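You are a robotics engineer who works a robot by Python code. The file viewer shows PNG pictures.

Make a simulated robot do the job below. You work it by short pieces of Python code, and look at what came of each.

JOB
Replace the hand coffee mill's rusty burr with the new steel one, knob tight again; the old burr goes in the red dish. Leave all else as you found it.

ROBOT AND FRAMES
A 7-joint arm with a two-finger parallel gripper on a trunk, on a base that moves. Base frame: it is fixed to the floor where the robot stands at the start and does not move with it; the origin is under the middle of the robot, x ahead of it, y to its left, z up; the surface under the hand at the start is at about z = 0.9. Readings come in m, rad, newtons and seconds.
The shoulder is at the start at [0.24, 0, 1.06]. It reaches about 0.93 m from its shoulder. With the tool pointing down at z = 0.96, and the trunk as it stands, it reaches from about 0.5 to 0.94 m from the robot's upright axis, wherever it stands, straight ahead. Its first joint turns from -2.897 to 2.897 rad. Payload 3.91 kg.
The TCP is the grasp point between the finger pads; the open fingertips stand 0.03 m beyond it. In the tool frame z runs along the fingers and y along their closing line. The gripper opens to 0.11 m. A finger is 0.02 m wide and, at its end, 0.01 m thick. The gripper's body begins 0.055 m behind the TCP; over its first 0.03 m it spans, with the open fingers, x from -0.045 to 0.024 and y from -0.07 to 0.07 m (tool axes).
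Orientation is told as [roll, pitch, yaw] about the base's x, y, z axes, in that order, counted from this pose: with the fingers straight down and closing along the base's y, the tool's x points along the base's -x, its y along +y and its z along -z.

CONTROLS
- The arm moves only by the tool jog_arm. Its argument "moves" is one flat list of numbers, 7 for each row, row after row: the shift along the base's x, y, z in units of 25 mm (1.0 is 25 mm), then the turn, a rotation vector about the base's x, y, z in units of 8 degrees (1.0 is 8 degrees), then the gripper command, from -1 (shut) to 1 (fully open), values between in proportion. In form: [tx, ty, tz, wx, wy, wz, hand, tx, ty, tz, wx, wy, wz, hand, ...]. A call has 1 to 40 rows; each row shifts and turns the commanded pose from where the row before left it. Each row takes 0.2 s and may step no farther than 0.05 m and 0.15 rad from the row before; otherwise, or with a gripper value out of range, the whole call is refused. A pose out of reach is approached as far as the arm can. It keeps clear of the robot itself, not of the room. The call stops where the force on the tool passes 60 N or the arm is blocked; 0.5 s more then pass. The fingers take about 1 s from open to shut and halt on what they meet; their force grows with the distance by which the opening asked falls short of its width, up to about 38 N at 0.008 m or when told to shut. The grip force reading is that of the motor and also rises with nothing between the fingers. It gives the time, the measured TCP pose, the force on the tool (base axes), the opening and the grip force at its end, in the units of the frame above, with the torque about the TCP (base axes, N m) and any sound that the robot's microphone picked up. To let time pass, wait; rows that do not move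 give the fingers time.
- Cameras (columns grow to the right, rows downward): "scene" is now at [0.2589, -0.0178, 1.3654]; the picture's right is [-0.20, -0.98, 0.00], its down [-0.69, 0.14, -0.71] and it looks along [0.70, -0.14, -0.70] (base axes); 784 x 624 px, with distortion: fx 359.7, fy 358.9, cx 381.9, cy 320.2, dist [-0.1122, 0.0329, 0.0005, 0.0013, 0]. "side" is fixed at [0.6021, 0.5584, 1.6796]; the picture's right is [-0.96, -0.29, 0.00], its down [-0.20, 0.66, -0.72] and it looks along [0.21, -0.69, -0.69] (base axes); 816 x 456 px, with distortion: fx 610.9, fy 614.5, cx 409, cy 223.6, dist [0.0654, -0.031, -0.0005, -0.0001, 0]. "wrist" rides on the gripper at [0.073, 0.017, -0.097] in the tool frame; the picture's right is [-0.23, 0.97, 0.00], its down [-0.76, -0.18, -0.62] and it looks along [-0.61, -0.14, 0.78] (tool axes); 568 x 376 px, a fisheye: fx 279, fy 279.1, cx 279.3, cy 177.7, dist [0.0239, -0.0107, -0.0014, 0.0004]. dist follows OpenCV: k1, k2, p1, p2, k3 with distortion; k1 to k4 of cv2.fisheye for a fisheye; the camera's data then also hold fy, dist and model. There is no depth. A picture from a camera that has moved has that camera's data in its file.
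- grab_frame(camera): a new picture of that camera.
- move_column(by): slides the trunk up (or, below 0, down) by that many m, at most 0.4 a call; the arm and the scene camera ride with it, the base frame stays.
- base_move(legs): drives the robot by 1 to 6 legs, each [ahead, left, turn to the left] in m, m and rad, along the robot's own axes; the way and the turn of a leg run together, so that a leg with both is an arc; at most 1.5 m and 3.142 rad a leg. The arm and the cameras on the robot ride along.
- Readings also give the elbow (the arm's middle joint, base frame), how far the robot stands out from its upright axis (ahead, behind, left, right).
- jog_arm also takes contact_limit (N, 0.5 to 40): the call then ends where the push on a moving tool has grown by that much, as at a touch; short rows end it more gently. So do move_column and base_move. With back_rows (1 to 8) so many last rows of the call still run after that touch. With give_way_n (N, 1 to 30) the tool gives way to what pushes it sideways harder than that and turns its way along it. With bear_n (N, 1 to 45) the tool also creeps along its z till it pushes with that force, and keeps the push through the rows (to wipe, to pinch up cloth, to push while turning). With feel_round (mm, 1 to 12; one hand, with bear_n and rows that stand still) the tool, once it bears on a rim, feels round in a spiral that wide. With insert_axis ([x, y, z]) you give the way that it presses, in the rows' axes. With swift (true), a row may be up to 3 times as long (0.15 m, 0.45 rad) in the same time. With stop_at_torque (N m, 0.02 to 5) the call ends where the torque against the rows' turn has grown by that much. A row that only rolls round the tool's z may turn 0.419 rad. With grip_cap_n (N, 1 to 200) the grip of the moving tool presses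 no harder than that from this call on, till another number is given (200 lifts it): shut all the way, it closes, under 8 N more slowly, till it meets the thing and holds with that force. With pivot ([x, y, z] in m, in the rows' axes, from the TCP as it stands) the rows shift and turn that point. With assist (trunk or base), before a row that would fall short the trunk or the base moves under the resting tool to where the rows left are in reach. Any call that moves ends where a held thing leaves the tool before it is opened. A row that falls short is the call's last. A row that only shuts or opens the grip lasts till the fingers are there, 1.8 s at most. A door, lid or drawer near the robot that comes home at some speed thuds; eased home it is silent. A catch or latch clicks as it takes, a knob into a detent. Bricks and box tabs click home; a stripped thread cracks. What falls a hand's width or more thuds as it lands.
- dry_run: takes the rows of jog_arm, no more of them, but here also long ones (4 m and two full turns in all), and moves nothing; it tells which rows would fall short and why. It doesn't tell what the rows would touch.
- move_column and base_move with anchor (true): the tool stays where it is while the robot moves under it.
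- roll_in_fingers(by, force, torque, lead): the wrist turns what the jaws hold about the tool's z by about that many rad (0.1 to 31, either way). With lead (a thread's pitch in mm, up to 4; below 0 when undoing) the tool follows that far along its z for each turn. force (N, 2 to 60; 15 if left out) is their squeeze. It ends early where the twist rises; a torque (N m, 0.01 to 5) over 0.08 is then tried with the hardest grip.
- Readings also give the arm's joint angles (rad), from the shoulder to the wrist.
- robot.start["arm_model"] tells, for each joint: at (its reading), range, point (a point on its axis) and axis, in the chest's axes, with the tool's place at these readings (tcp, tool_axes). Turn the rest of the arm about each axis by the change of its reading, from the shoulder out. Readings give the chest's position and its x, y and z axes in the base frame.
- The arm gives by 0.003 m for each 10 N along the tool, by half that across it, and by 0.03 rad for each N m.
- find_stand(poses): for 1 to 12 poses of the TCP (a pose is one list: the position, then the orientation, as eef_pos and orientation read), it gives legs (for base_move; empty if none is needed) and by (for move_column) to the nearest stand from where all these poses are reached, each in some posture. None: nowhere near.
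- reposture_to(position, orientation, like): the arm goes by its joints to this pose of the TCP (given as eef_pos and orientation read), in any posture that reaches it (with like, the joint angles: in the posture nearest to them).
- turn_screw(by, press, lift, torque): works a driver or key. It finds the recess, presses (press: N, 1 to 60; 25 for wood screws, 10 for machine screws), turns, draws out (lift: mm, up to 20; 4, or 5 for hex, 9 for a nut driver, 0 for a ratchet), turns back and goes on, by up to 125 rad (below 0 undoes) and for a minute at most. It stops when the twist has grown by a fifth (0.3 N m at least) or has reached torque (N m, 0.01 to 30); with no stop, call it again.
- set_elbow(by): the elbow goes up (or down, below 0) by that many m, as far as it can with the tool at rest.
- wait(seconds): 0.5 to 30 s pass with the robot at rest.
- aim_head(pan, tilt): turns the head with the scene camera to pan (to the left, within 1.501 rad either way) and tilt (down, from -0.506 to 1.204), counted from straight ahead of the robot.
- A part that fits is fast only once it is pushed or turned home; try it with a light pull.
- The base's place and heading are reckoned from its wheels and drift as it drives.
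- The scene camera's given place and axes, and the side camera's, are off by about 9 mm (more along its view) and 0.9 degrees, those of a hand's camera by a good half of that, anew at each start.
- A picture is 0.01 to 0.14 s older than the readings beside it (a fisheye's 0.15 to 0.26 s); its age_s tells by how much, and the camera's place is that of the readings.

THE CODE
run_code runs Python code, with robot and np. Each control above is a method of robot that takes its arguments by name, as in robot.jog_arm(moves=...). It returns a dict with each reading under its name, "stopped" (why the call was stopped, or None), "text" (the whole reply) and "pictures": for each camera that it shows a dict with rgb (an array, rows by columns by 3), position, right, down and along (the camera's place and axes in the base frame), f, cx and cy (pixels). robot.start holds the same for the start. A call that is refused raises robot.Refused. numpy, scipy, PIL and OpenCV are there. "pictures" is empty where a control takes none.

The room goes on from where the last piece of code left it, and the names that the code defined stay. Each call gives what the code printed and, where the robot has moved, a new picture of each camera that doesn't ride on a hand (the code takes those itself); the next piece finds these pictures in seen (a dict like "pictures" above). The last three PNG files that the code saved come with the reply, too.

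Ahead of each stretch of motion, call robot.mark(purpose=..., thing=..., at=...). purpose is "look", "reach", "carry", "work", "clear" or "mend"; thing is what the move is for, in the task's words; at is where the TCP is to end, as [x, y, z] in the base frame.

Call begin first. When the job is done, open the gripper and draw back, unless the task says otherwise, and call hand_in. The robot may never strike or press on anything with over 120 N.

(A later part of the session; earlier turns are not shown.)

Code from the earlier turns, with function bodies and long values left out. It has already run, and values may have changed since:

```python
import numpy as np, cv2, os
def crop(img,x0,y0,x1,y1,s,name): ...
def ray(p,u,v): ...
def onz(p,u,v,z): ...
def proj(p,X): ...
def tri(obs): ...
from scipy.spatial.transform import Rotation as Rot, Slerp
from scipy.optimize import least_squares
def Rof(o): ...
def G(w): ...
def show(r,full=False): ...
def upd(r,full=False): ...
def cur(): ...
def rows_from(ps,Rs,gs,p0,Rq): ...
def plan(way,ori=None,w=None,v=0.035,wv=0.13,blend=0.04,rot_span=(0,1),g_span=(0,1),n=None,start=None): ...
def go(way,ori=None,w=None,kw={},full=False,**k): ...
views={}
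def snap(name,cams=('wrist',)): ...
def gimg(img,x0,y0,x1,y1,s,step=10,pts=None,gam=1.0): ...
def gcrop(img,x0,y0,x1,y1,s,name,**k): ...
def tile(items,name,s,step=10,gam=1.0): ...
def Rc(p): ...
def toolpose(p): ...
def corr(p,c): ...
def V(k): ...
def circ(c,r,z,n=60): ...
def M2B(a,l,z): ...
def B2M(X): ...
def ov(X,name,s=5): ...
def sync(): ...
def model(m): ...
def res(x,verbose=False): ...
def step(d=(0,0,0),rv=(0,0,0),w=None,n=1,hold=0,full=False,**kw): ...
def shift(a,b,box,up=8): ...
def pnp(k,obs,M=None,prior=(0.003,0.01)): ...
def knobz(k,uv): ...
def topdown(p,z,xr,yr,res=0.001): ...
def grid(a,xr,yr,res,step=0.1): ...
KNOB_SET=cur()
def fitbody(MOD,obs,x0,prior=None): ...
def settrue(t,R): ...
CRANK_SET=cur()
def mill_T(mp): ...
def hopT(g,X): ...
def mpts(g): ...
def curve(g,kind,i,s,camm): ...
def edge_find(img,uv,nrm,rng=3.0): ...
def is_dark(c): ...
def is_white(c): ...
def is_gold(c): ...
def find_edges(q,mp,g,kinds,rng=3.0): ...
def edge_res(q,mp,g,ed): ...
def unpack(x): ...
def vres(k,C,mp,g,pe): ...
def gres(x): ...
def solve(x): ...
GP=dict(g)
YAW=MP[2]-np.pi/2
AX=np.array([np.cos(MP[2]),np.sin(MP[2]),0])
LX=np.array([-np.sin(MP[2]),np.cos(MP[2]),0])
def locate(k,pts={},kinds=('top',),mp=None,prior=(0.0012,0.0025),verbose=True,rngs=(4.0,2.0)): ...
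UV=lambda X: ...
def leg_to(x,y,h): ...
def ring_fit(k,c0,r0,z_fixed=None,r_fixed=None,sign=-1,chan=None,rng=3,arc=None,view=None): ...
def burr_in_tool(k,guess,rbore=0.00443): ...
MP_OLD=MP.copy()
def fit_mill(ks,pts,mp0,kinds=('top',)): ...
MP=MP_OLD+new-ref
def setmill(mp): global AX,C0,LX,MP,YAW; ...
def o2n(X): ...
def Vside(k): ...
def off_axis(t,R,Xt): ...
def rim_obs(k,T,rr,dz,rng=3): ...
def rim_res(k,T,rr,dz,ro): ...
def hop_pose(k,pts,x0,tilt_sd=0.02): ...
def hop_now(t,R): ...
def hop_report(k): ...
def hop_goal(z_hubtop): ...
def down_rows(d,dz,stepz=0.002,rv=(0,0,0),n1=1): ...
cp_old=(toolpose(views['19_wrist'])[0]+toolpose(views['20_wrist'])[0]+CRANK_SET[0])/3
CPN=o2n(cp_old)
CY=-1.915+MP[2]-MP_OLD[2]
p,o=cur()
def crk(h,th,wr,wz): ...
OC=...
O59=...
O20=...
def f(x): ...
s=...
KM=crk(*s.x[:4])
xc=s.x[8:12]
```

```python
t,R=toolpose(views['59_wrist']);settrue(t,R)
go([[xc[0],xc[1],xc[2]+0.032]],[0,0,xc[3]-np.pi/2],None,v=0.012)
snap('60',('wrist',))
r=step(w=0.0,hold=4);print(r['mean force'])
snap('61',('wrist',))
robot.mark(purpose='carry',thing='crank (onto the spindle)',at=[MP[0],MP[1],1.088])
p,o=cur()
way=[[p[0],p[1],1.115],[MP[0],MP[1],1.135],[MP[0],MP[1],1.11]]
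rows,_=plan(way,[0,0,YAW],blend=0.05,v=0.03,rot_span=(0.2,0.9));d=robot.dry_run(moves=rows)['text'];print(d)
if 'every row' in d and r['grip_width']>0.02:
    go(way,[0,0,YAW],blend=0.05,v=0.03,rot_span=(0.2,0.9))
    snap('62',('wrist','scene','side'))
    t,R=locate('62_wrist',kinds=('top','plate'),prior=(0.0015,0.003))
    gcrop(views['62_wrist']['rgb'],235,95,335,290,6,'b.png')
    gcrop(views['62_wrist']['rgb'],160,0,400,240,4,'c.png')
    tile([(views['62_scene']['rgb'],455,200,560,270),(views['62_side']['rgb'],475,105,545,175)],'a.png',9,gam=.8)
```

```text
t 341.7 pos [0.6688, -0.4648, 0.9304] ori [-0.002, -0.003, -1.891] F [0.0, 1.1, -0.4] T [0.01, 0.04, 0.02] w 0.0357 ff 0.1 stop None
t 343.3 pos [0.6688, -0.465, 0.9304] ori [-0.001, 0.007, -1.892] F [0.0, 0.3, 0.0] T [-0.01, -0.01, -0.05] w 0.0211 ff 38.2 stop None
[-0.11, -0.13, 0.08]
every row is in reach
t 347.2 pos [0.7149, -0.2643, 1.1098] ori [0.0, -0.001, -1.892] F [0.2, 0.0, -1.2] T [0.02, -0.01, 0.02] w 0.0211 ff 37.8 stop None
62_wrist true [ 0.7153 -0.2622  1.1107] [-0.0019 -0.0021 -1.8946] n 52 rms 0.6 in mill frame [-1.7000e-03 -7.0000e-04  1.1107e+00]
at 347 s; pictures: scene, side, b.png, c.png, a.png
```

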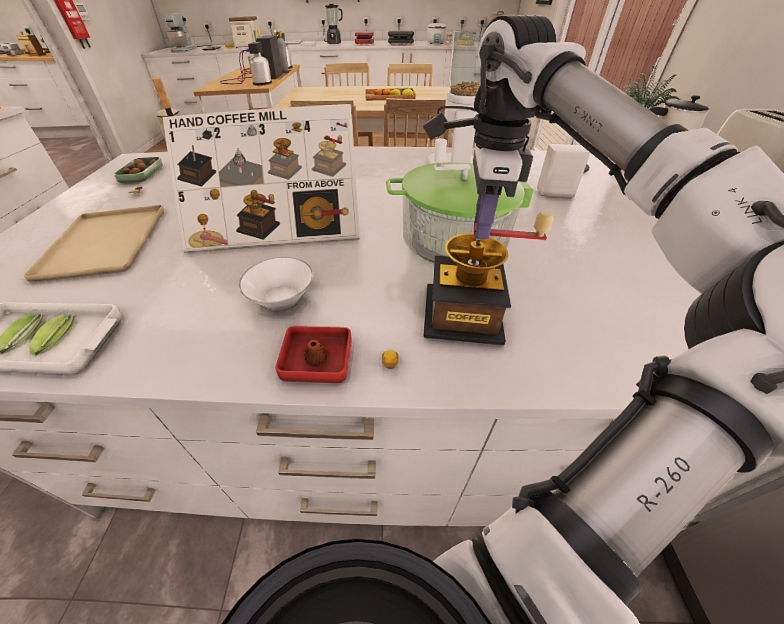

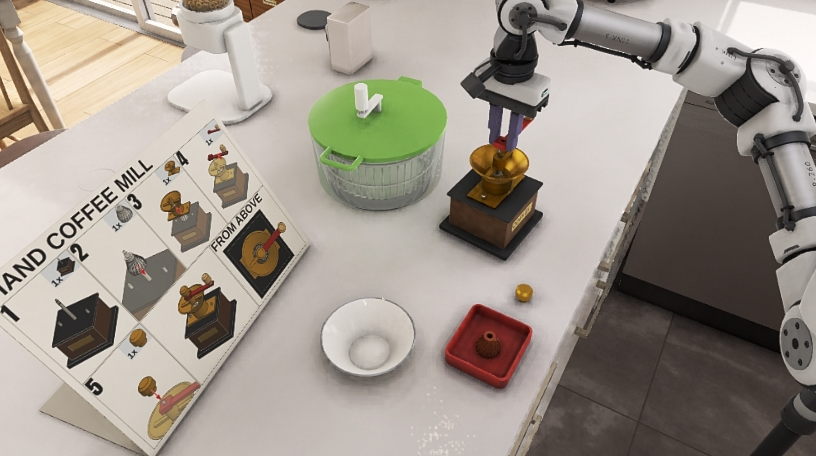

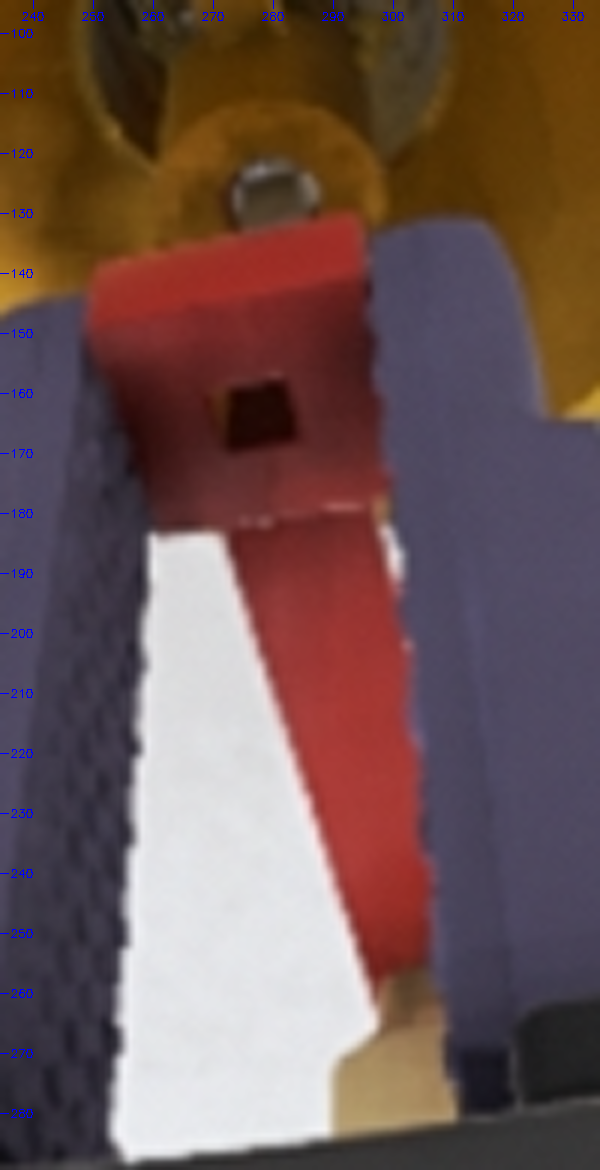

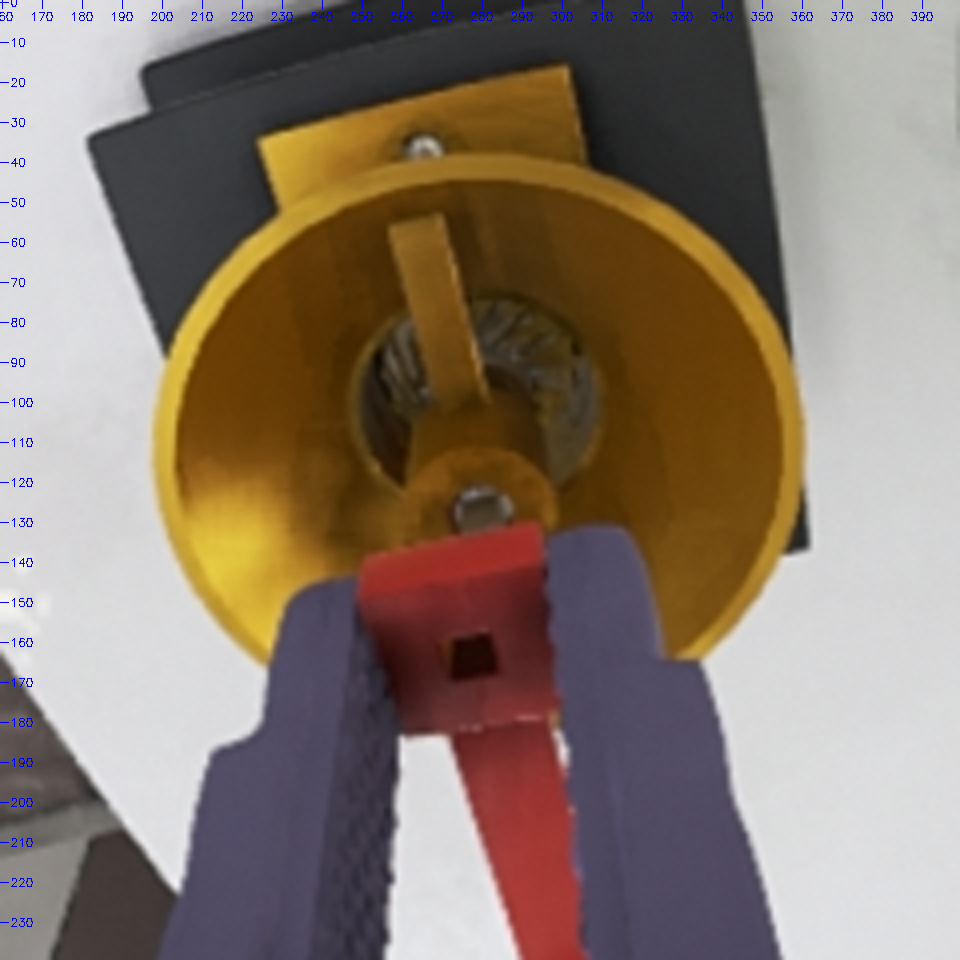

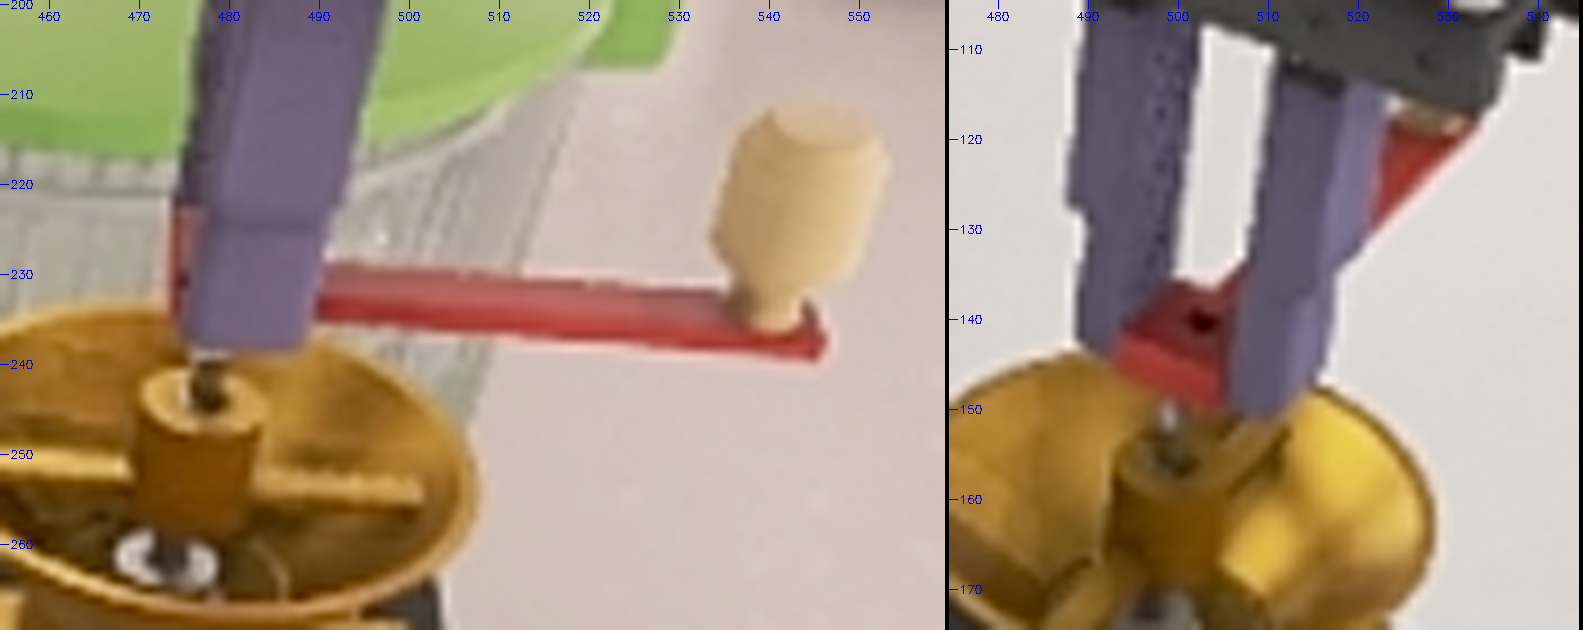

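```python
print([toolpose(views[k])[0].round(4) for k in('60_wrist','61_wrist')])
_mp=mpts
def mpts(g): 
    d=_mp(g);d['shoulder']=(0,0,1.0555);return d
t,R=locate('62_wrist',{'shoulder':(280.3,127.3),'pinL':(265.3,36.8)},prior=(0.0015,0.003))
o_={'FLb':(250.5,139.2),'BLb':(294.2,130),'FLt':(249,149.3),'BLt':(296.3,139.7),'FRt':(260.5,183.7),'hole':(276.5,163.7)}
def f(x,use_fixed=True):
    Rk=Rot.from_euler('xyz',x[3:]).as_matrix();P_=lambda n:Rk@np.array(KM[n])+x[:3]
    r=[(proj(V('62_wrist'),P_(n))[0]-uv)/0.4 for n,uv in o_.items()]
    r+=[x[3:5]/0.012,[(x[5]-MP[2])/0.008]]
    if use_fixed:
        r+=[(proj(V('62_scene'),P_('wood'))[0]-(545.3,213.5))/0.6,(proj(V('62_scene'),P_('BLt'))[0]-(473.9,222.5))/0.5,(proj(Vside('62_side'),P_('hole'))[0]-(502.8,140.2))/0.5]
        r+=[[((R.T@(x[:3]-t))[2]-0.0312)/0.001]]
    return np.concatenate(r)
for uf in(False,True):
    s=least_squares(lambda x:f(x,uf),np.r_[t[:2],t[2]-0.031,0,0,MP[2]],x_scale=0.01,loss='soft_l1');x=s.x
    print(uf,'mill',B2M(x[:3]).round(4),(x[3:]-[0,0,MP[2]]).round(4),'tool',(R.T@(x[:3]-t)).round(4),np.sqrt(np.diag(np.linalg.inv(s.jac.T@s.jac))).round(4),s.fun.round(1))
KT=R.T@(x[:3]-t);KR=R.T@Rot.from_euler('xyz',x[3:]).as_matrix()
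```

```text
[array([ 0.6676, -0.4642,  0.9319]), array([ 0.6672, -0.4644,  0.9308])]
62_wrist true [ 0.7145 -0.2625  1.1107] [ 0.0026 -0.0036 -1.8918] n 22 rms 0.28 in mill frame [-0.0024 -0.0012  1.1107]
False mill [-0.0024 -0.0015  1.0791] [ 0.0033  0.0008 -0.0065] tool [-0.0002 -0.0001  0.0316] [0.0004 0.0005 0.001  0.0111 0.0102 0.0081] [-0.4 -0.5  0.1  0.4 -0.3 -0.5 -2.4  0.5  1.2  1.3  1.6 -0.9  0.3  0.1
 -0.8]
True mill [-0.0024 -0.0016  1.0789] [ 0.0043  0.001  -0.0061] tool [-0.0002 -0.0001  0.0318] [0.0002 0.0003 0.0005 0.0084 0.0102 0.0078] [-0.4 -0.6 -0.1  0.3 -0.3 -0.6 -2.5  0.5  1.3  1.1  1.6 -1.1  0.4  0.1
 -0.8  1.1 -0.2  0.3 -0.3 -0.1 -0.8  0.6]
at 347 s; pictures: none, as the robot has not moved
```

```python
def crank_report(k,pts={}):
    t,R=locate(k+'_wrist',pts,prior=(0.0012,0.0025));X=t+R@KT
    print('hole bottom',B2M(X).round(4),'rpy',(Rot.from_matrix(R@KR).as_euler('xyz')-[0,0,MP[2]]).round(4));return t,R,X
r=step(0.0024*AX+0.0016*LX+[0,0,-0.0062],(0,0,0.003),n=3,hold=1,contact_limit=3)
snap('63',('wrist','scene','side'));t,R,X=crank_report('63')
Rm,tm=mill_T(MP)
gcrop(views['63_wrist']['rgb'],230,15,330,190,6,'b.png',pts=proj(V('63_wrist'),[Rm@np.array(mpts(GP)[n])+tm for n in('pinL','shoulder','tip')]+[X+R@KR@np.array(v) for v in KM.values()]))
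tile([(views['63_scene']['rgb'],455,215,505,265,proj(V('63_scene'),[X+R@KR@np.array(v) for v in KM.values()])),(views['63_side']['rgb'],480,120,525,170,proj(Vside('63_side'),[X+R@KR@np.array(v) for v in KM.values()]))],'a.png',14,gam=.8,step=5)
```

```text
t 348.2 pos [0.7193, -0.261, 1.102] ori [-0.002, -0.001, -1.892] F [0.3, -0.4, -0.1] T [0.02, -0.01, -0.01] w 0.0211 ff 38.0 stop None
63_wrist true [ 0.7177 -0.2615  1.1039] [ 9.0000e-04 -2.9000e-03 -1.8923e+00] n 21 rms 0.22 in mill frame [3.0000e-04 8.0000e-04 1.1039e+00]
hole bottom [2.0000e-04 4.0000e-04 1.0722e+00] rpy [ 0.0049  0.0027 -0.0067]
at 348 s; pictures: scene, side, b.png, a.png
```

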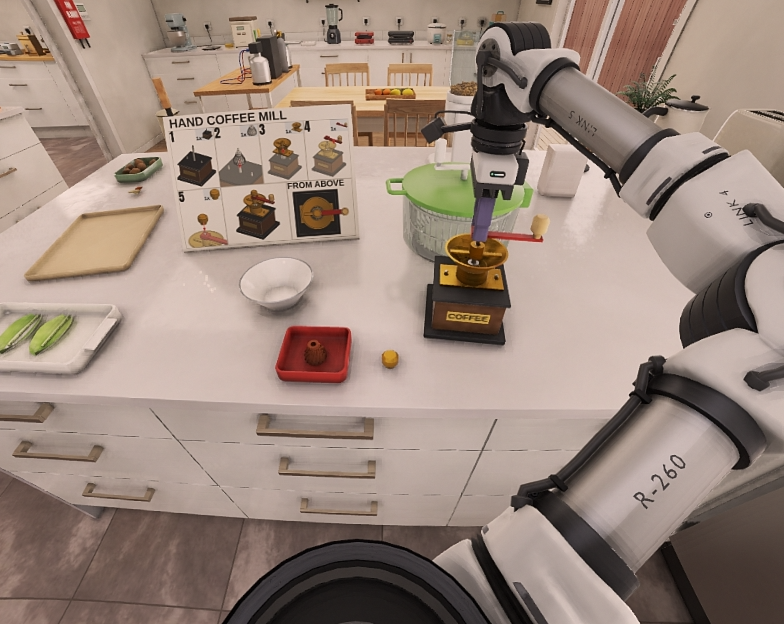

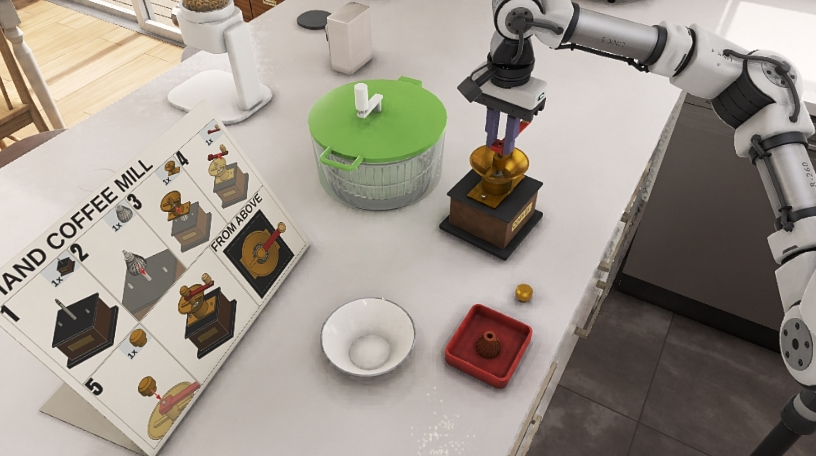

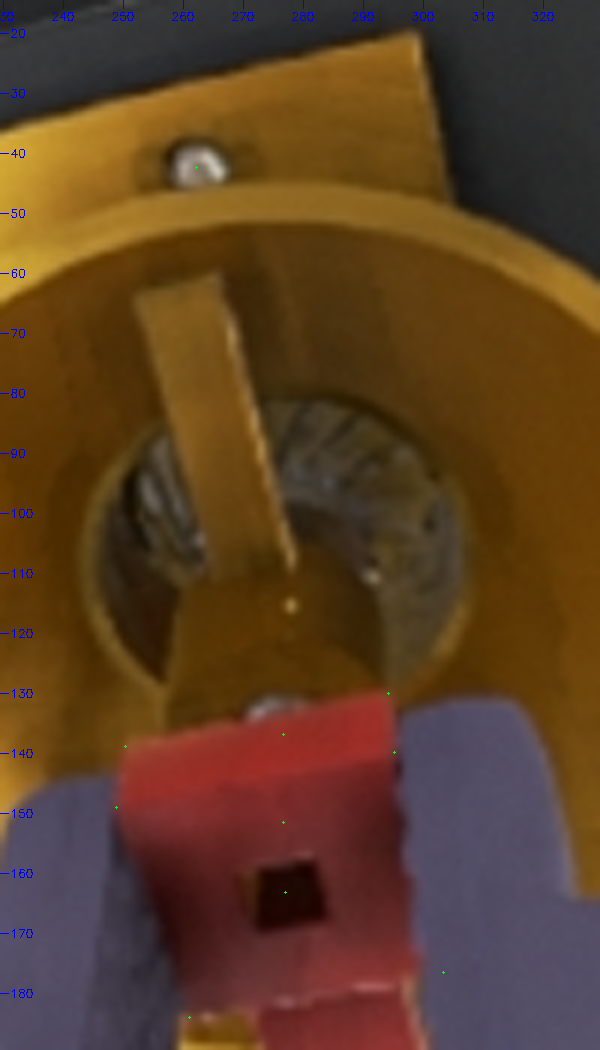

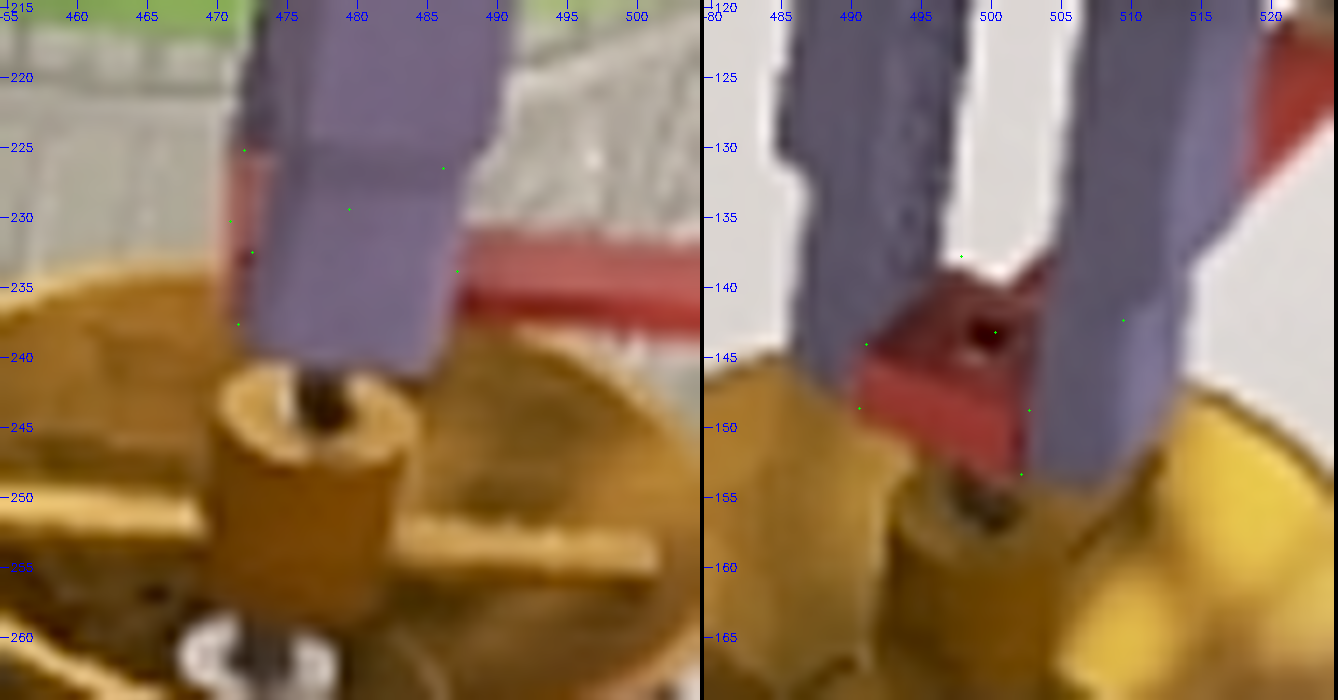

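```python
d=-0.0001*AX-0.0005*LX
r=upd(robot.jog_arm(moves=down_rows(d,-0.0195,0.0013,rv=(0,0,0.003)),contact_limit=4),True)
snap('64',('wrist','scene','side'));t,R,X=crank_report('64')
gcrop(views['64_wrist']['rgb'],230,15,330,190,6,'b.png',pts=proj(V('64_wrist'),[Rm@np.array(mpts(GP)[n])+tm for n in('pinL','shoulder','tip')]+[X+R@KR@np.array(v) for v in KM.values()]))
tile([(views['64_scene']['rgb'],455,215,555,265),(views['64_side']['rgb'],480,120,535,170)],'a.png',10,gam=.8,step=5)
```

```text
clock: 350.6
eef_pos: [0.7187, -0.261, 1.094]
orientation: [0.002, -0.008, -1.886]
force: [-0.2, -1.0, -0.7]
torque: [-0.03, -0.01, 0.02]
grip_width: 0.0211
finger_force: 37.7
joint angles: [1.318, 1.941, -1.34, 1.492, -1.216, 1.815, -0.979]
elbow: [0.3763, -0.3229, 1.2001]
joints allow a turn about the tool's z of: [1.047, -2.094]
trunk travel left (down, up): [-0.579, 0.104]
robot x, y, heading: [0.0146, -0.016, 0.017]
stands out: [0.764, 0.34, 0.34, 0.383]
chest position: [0.1538, -0.0141, 1.0646]
chest axes: [[0.9999, 0.0162, 0.0001], [-0.0162, 0.9999, 0.0002], [-0.0001, -0.0002, 1.0]]
head pan, tilt: [-0.199, 0.778]
stopped in row 9: the force on the tool changed by as much as was asked; the commanded pose now lies on the row's line, as far along as the tool got
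64_wrist true [ 0.7175 -0.2618  1.095 ] [ 0.0024 -0.0046 -1.8858] n 25 rms 0.19 in mill frame [3.000e-04 4.000e-04 1.095e+00]
hole bottom [2.0000e-04 0.0000e+00 1.0632e+00] rpy [ 0.0033  0.0012 -0.0001]
at 351 s; pictures: scene, side, b.png, a.png
```

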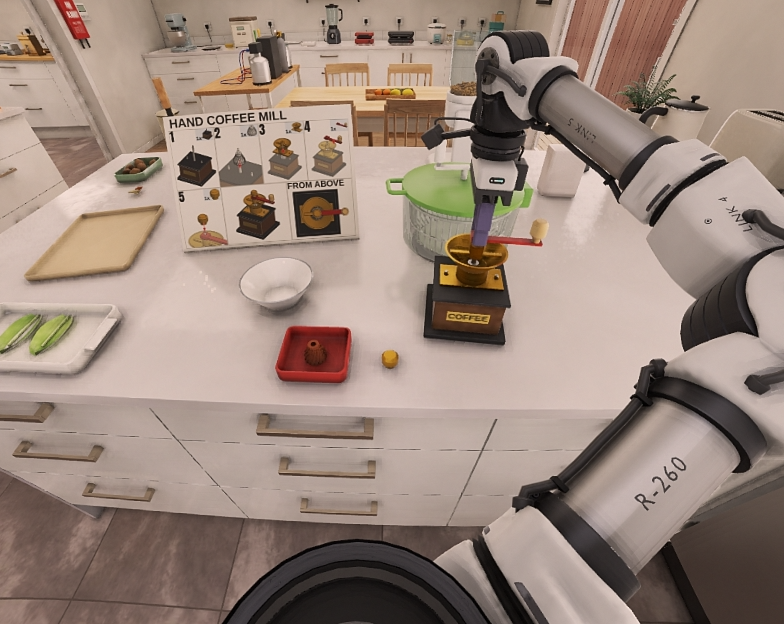

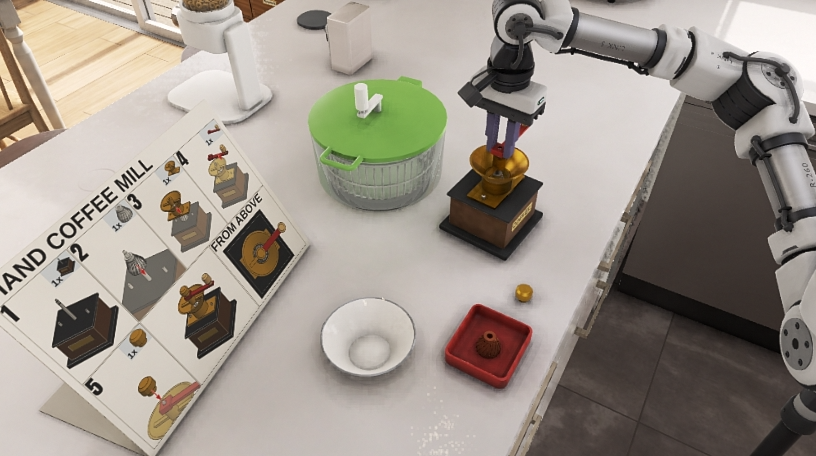

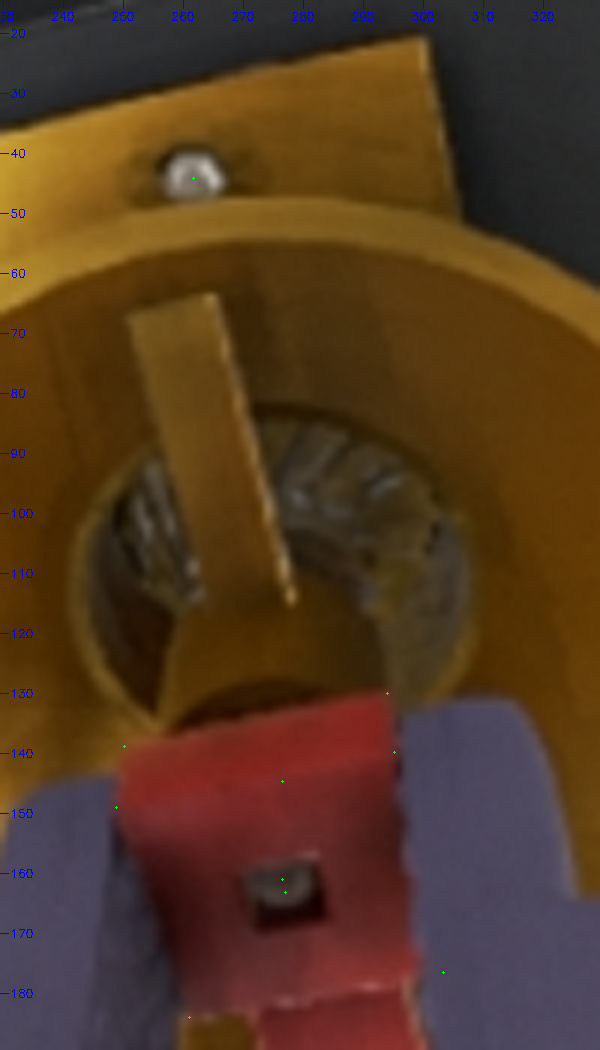

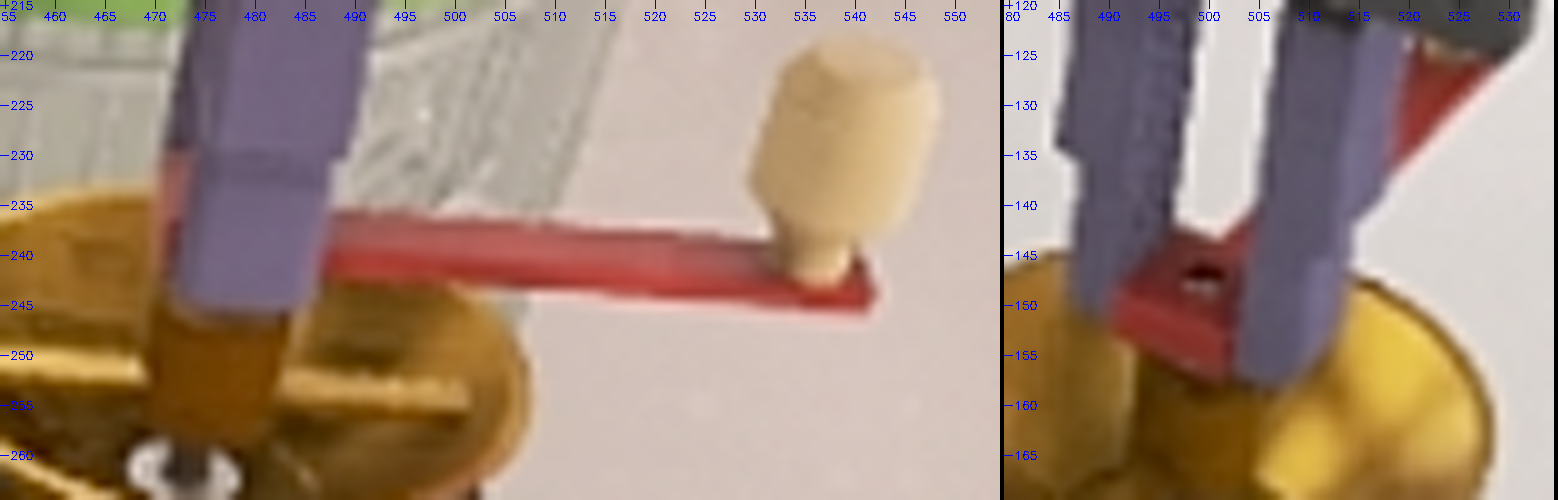

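```python
d=-0.0002*AX-0.0004*LX
rows=[d[0]/0.025,d[1]/0.025,0,0,0,0,-1]+down_rows(d*0,-0.011,0.001)
r=upd(robot.jog_arm(moves=[float(x) for x in rows],contact_limit=5),True)
snap('65',('wrist','scene','side'));t,R,X=crank_report('65')
gcrop(views['65_wrist']['rgb'],230,15,330,200,6,'b.png',pts=proj(V('65_wrist'),[Rm@np.array(mpts(GP)[n])+tm for n in('pinL','shoulder','tip')]+[X+R@KR@np.array(v) for v in KM.values()]))
tile([(views['65_scene']['rgb'],455,215,555,265),(views['65_side']['rgb'],480,120,535,170)],'a.png',10,gam=.8,step=5)
```

```text
clock: 353.6
eef_pos: [0.718, -0.2621, 1.0868]
orientation: [0.001, -0.004, -1.887]
force: [-0.5, -1.0, -0.5]
torque: [0.04, -0.04, -0.03]
grip_width: 0.0211
finger_force: 37.9
joint angles: [1.325, 1.929, -1.347, 1.508, -1.223, 1.805, -0.976]
elbow: [0.3734, -0.3267, 1.1976]
joints allow a turn about the tool's z of: [1.047, -2.094]
trunk travel left (down, up): [-0.579, 0.104]
robot x, y, heading: [0.0146, -0.016, 0.017]
stands out: [0.763, 0.34, 0.34, 0.385]
chest position: [0.1538, -0.014, 1.0646]
chest axes: [[0.9999, 0.0163, 0.0], [-0.0163, 0.9999, 0.0001], [0.0, -0.0001, 1.0]]
head pan, tilt: [-0.199, 0.778]
stopped in row 12: the force on the tool changed by as much as was asked; the commanded pose now lies on the row's line, as far along as the tool got
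65_wrist true [ 0.7169 -0.262   1.087 ] [ 9.000e-04 -4.600e-03 -1.887e+00] n 24 rms 0.17 in mill frame [-2.000e-04  0.000e+00  1.087e+00]
hole bottom [-3.0000e-04 -4.0000e-04  1.0552e+00] rpy [ 0.0033  0.0027 -0.0013]
at 354 s; pictures: scene, side, b.png, a.png
```

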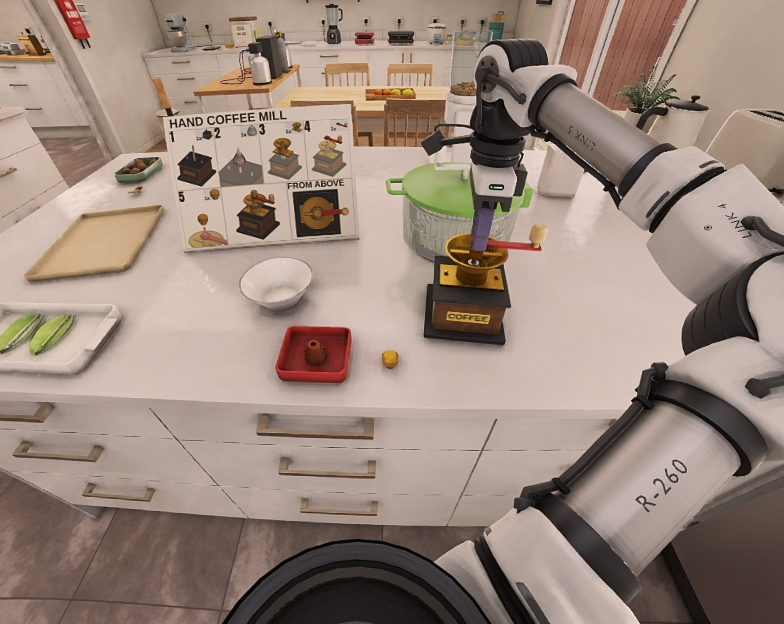

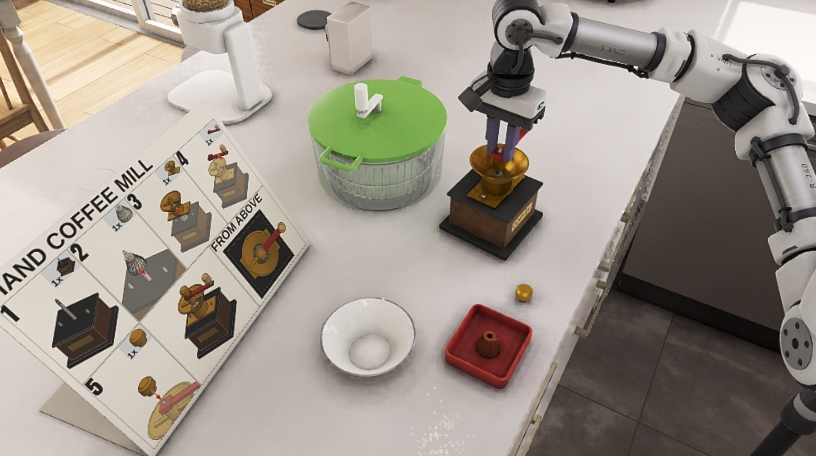

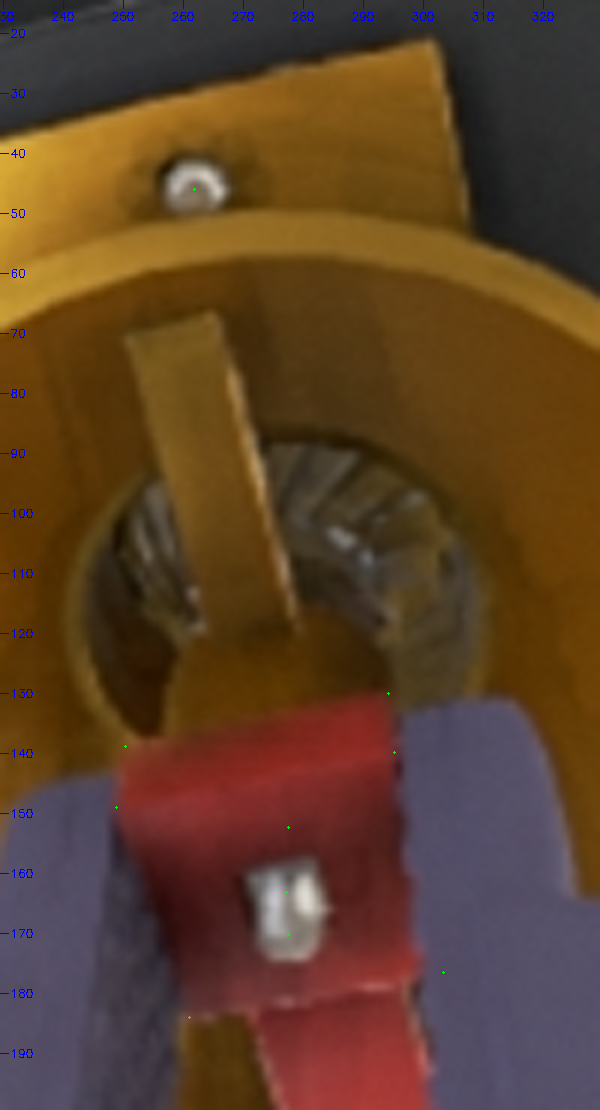

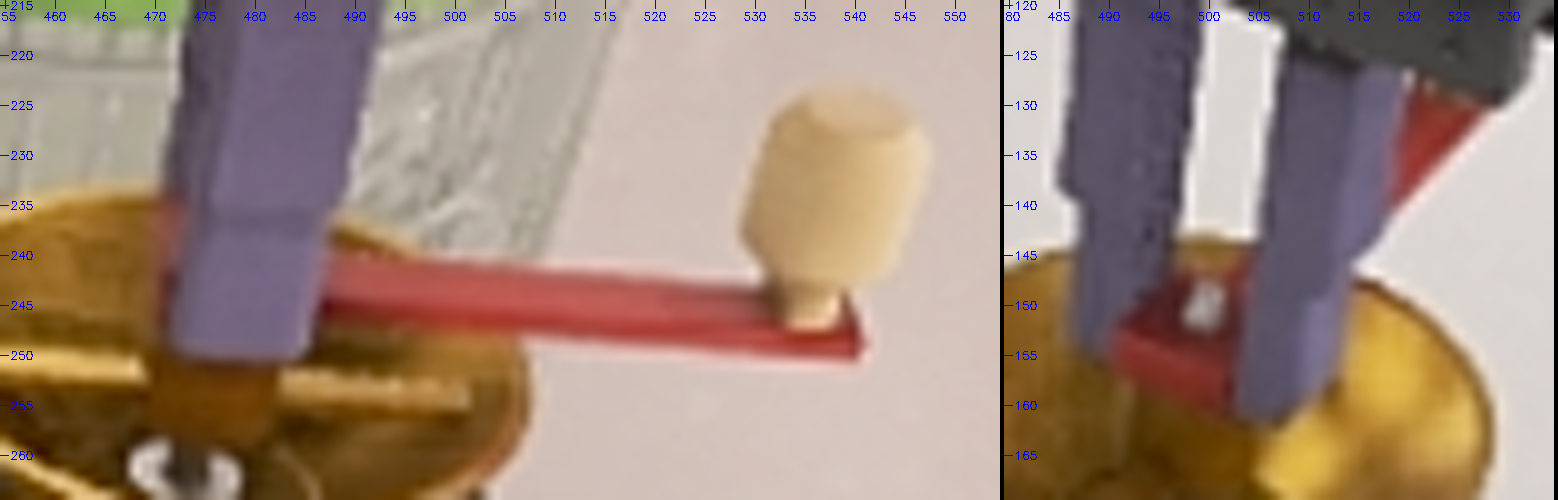

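```python
robot.mark(purpose='clear',thing='crank',at=[MP[0],MP[1],1.125])
step(w=0.036,hold=1)
kp_old=(toolpose(views['13_wrist'])[0]+toolpose(views['14_wrist'])[0]+KNOB_SET[0])/3
KPN=o2n(kp_old);print(kp_old,KPN)
robot.mark(purpose='reach',thing='knob',at=[KPN[0],KPN[1],0.936])
p,o=cur()
go([[p[0],p[1],1.135],[KPN[0]+0.005,KPN[1]-0.01,1.11],[KPN[0],KPN[1],1.02],[KPN[0],KPN[1],0.968]],[0,0,YAW],0.042,blend=0.03,g_span=(0.3,0.7))
snap('66',('wrist','scene','side'))
tile([(views['66_wrist']['rgb'],230,90,330,200),(views['14_wrist']['rgb'],230,90,330,200)],'b.png',7)
tile([(views['66_side']['rgb'],465,105,545,195),(views['15_side']['rgb'],465,105,545,195)],'a.png',8,gam=.8)
```

```text
t 354.5 pos [0.7187, -0.2606, 1.0867] ori [0.001, -0.004, -1.886] F [0.2, -0.4, 0.9] T [-0.01, 0.01, 0.0] w 0.0362 ff 0.1 stop None
[ 0.61282754 -0.11130963  0.93724675] [ 0.62983312 -0.10596387  0.93724675]
t 357.6 pos [0.6274, -0.1054, 0.968] ori [0.0, -0.003, -1.887] F [-0.2, -0.5, -0.7] T [0.03, 0.02, -0.01] w 0.042 ff 0.0 stop None
at 358 s; pictures: scene, side, b.png, a.png
```

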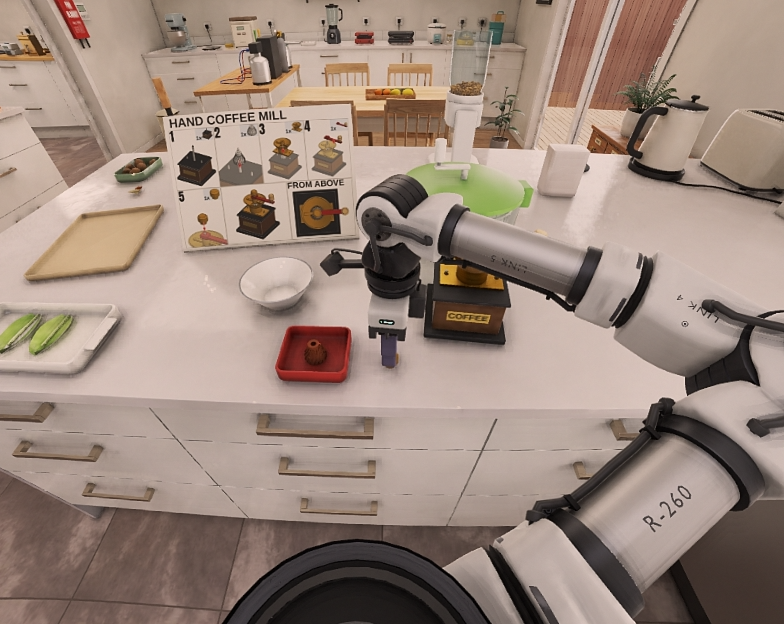

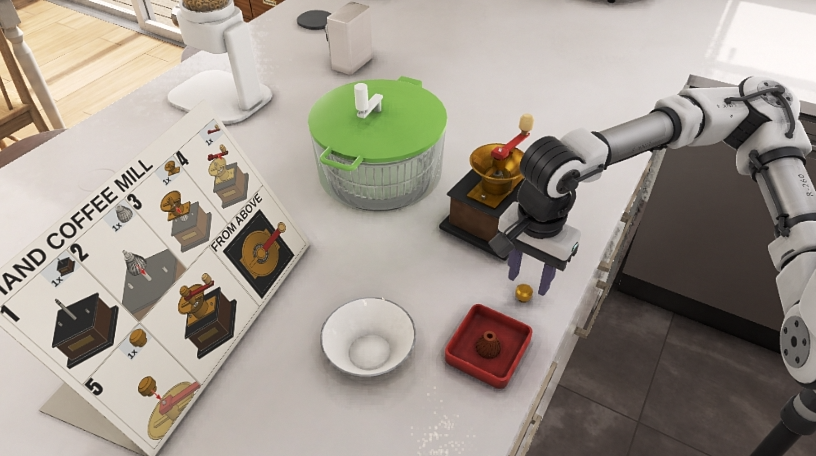

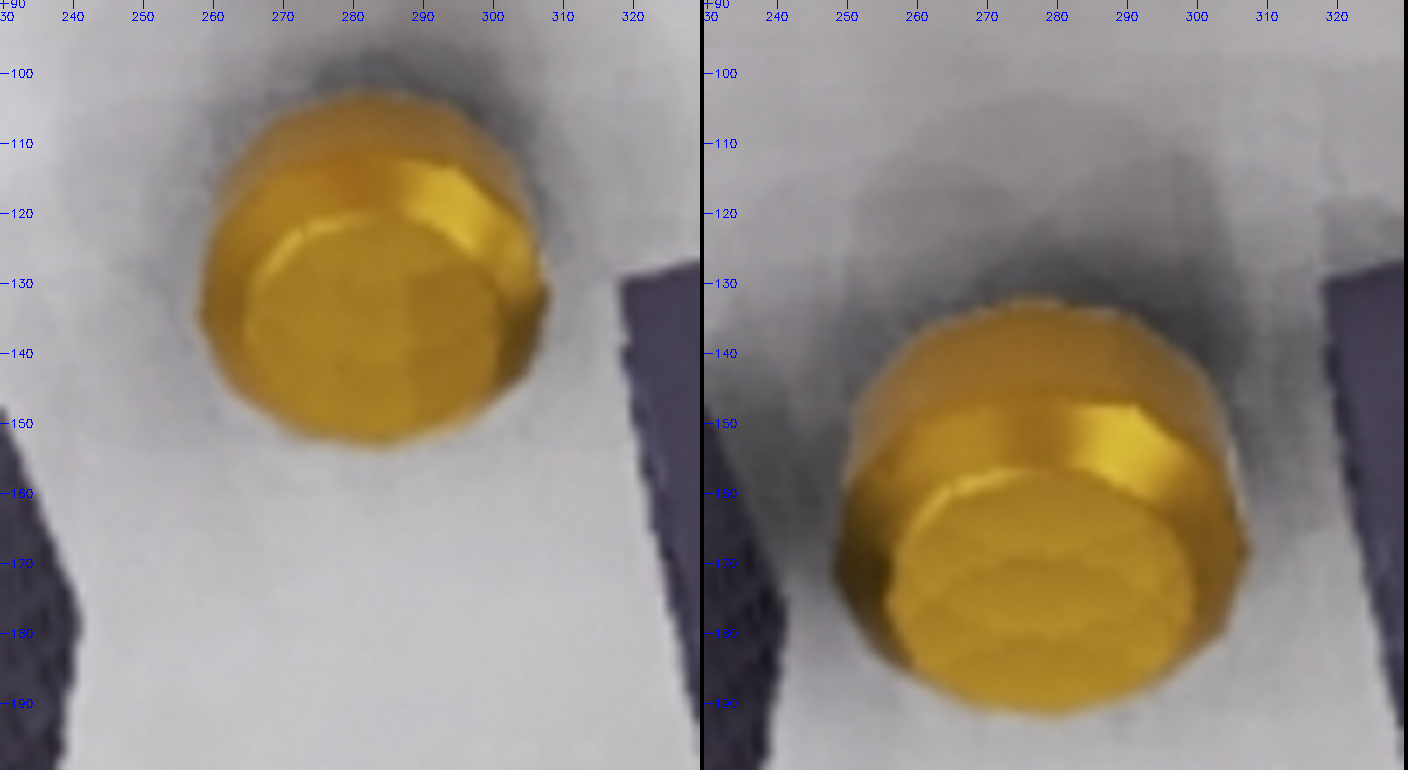

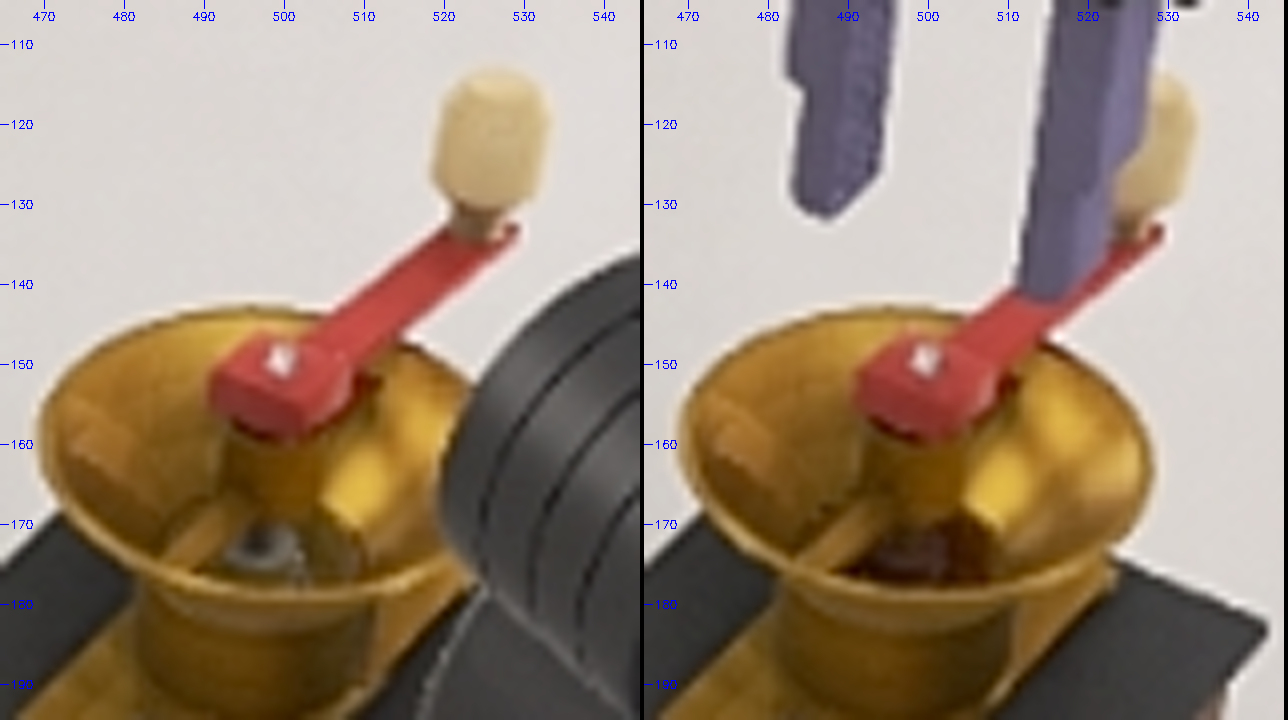

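```python
ZK=0.9237
t14,R14=toolpose(views['14_wrist']);print('ref in tool',(R14.T@(onz(V('14_wrist'),277.7,174.4,ZK)-t14)).round(4),t14)
t,R=toolpose(views['66_wrist']);kt=onz(V('66_wrist'),283,136.6,ZK);print(kt,(R.T@(kt-t)).round(4),t)
settrue(t,R)
go([[kt[0],kt[1],ZK+0.0122]],[0,0,YAW],None,v=0.012)
snap('67',('wrist',))
gcrop(views['67_wrist']['rgb'],220,110,340,210,7,'b.png');print(toolpose(views['67_wrist'])[0])
```

```text
ref in tool [-0.      0.0002  0.0135] [ 0.61253519 -0.11175841  0.93722014]
[ 0.62928699 -0.1057499   0.9237    ] [0.0016 0.0036 0.0434] [ 0.62539776 -0.10616525  0.967134  ]
t 358.9 pos [0.6322, -0.1069, 0.9374] ori [-0.001, -0.001, -1.896] F [0.2, -0.2, 0.0] T [-0.04, -0.01, 0.01] w 0.042 ff 0.0 stop None
[ 0.63226943 -0.10651195  0.93824177]
at 359 s; pictures: scene, side, b.png
```

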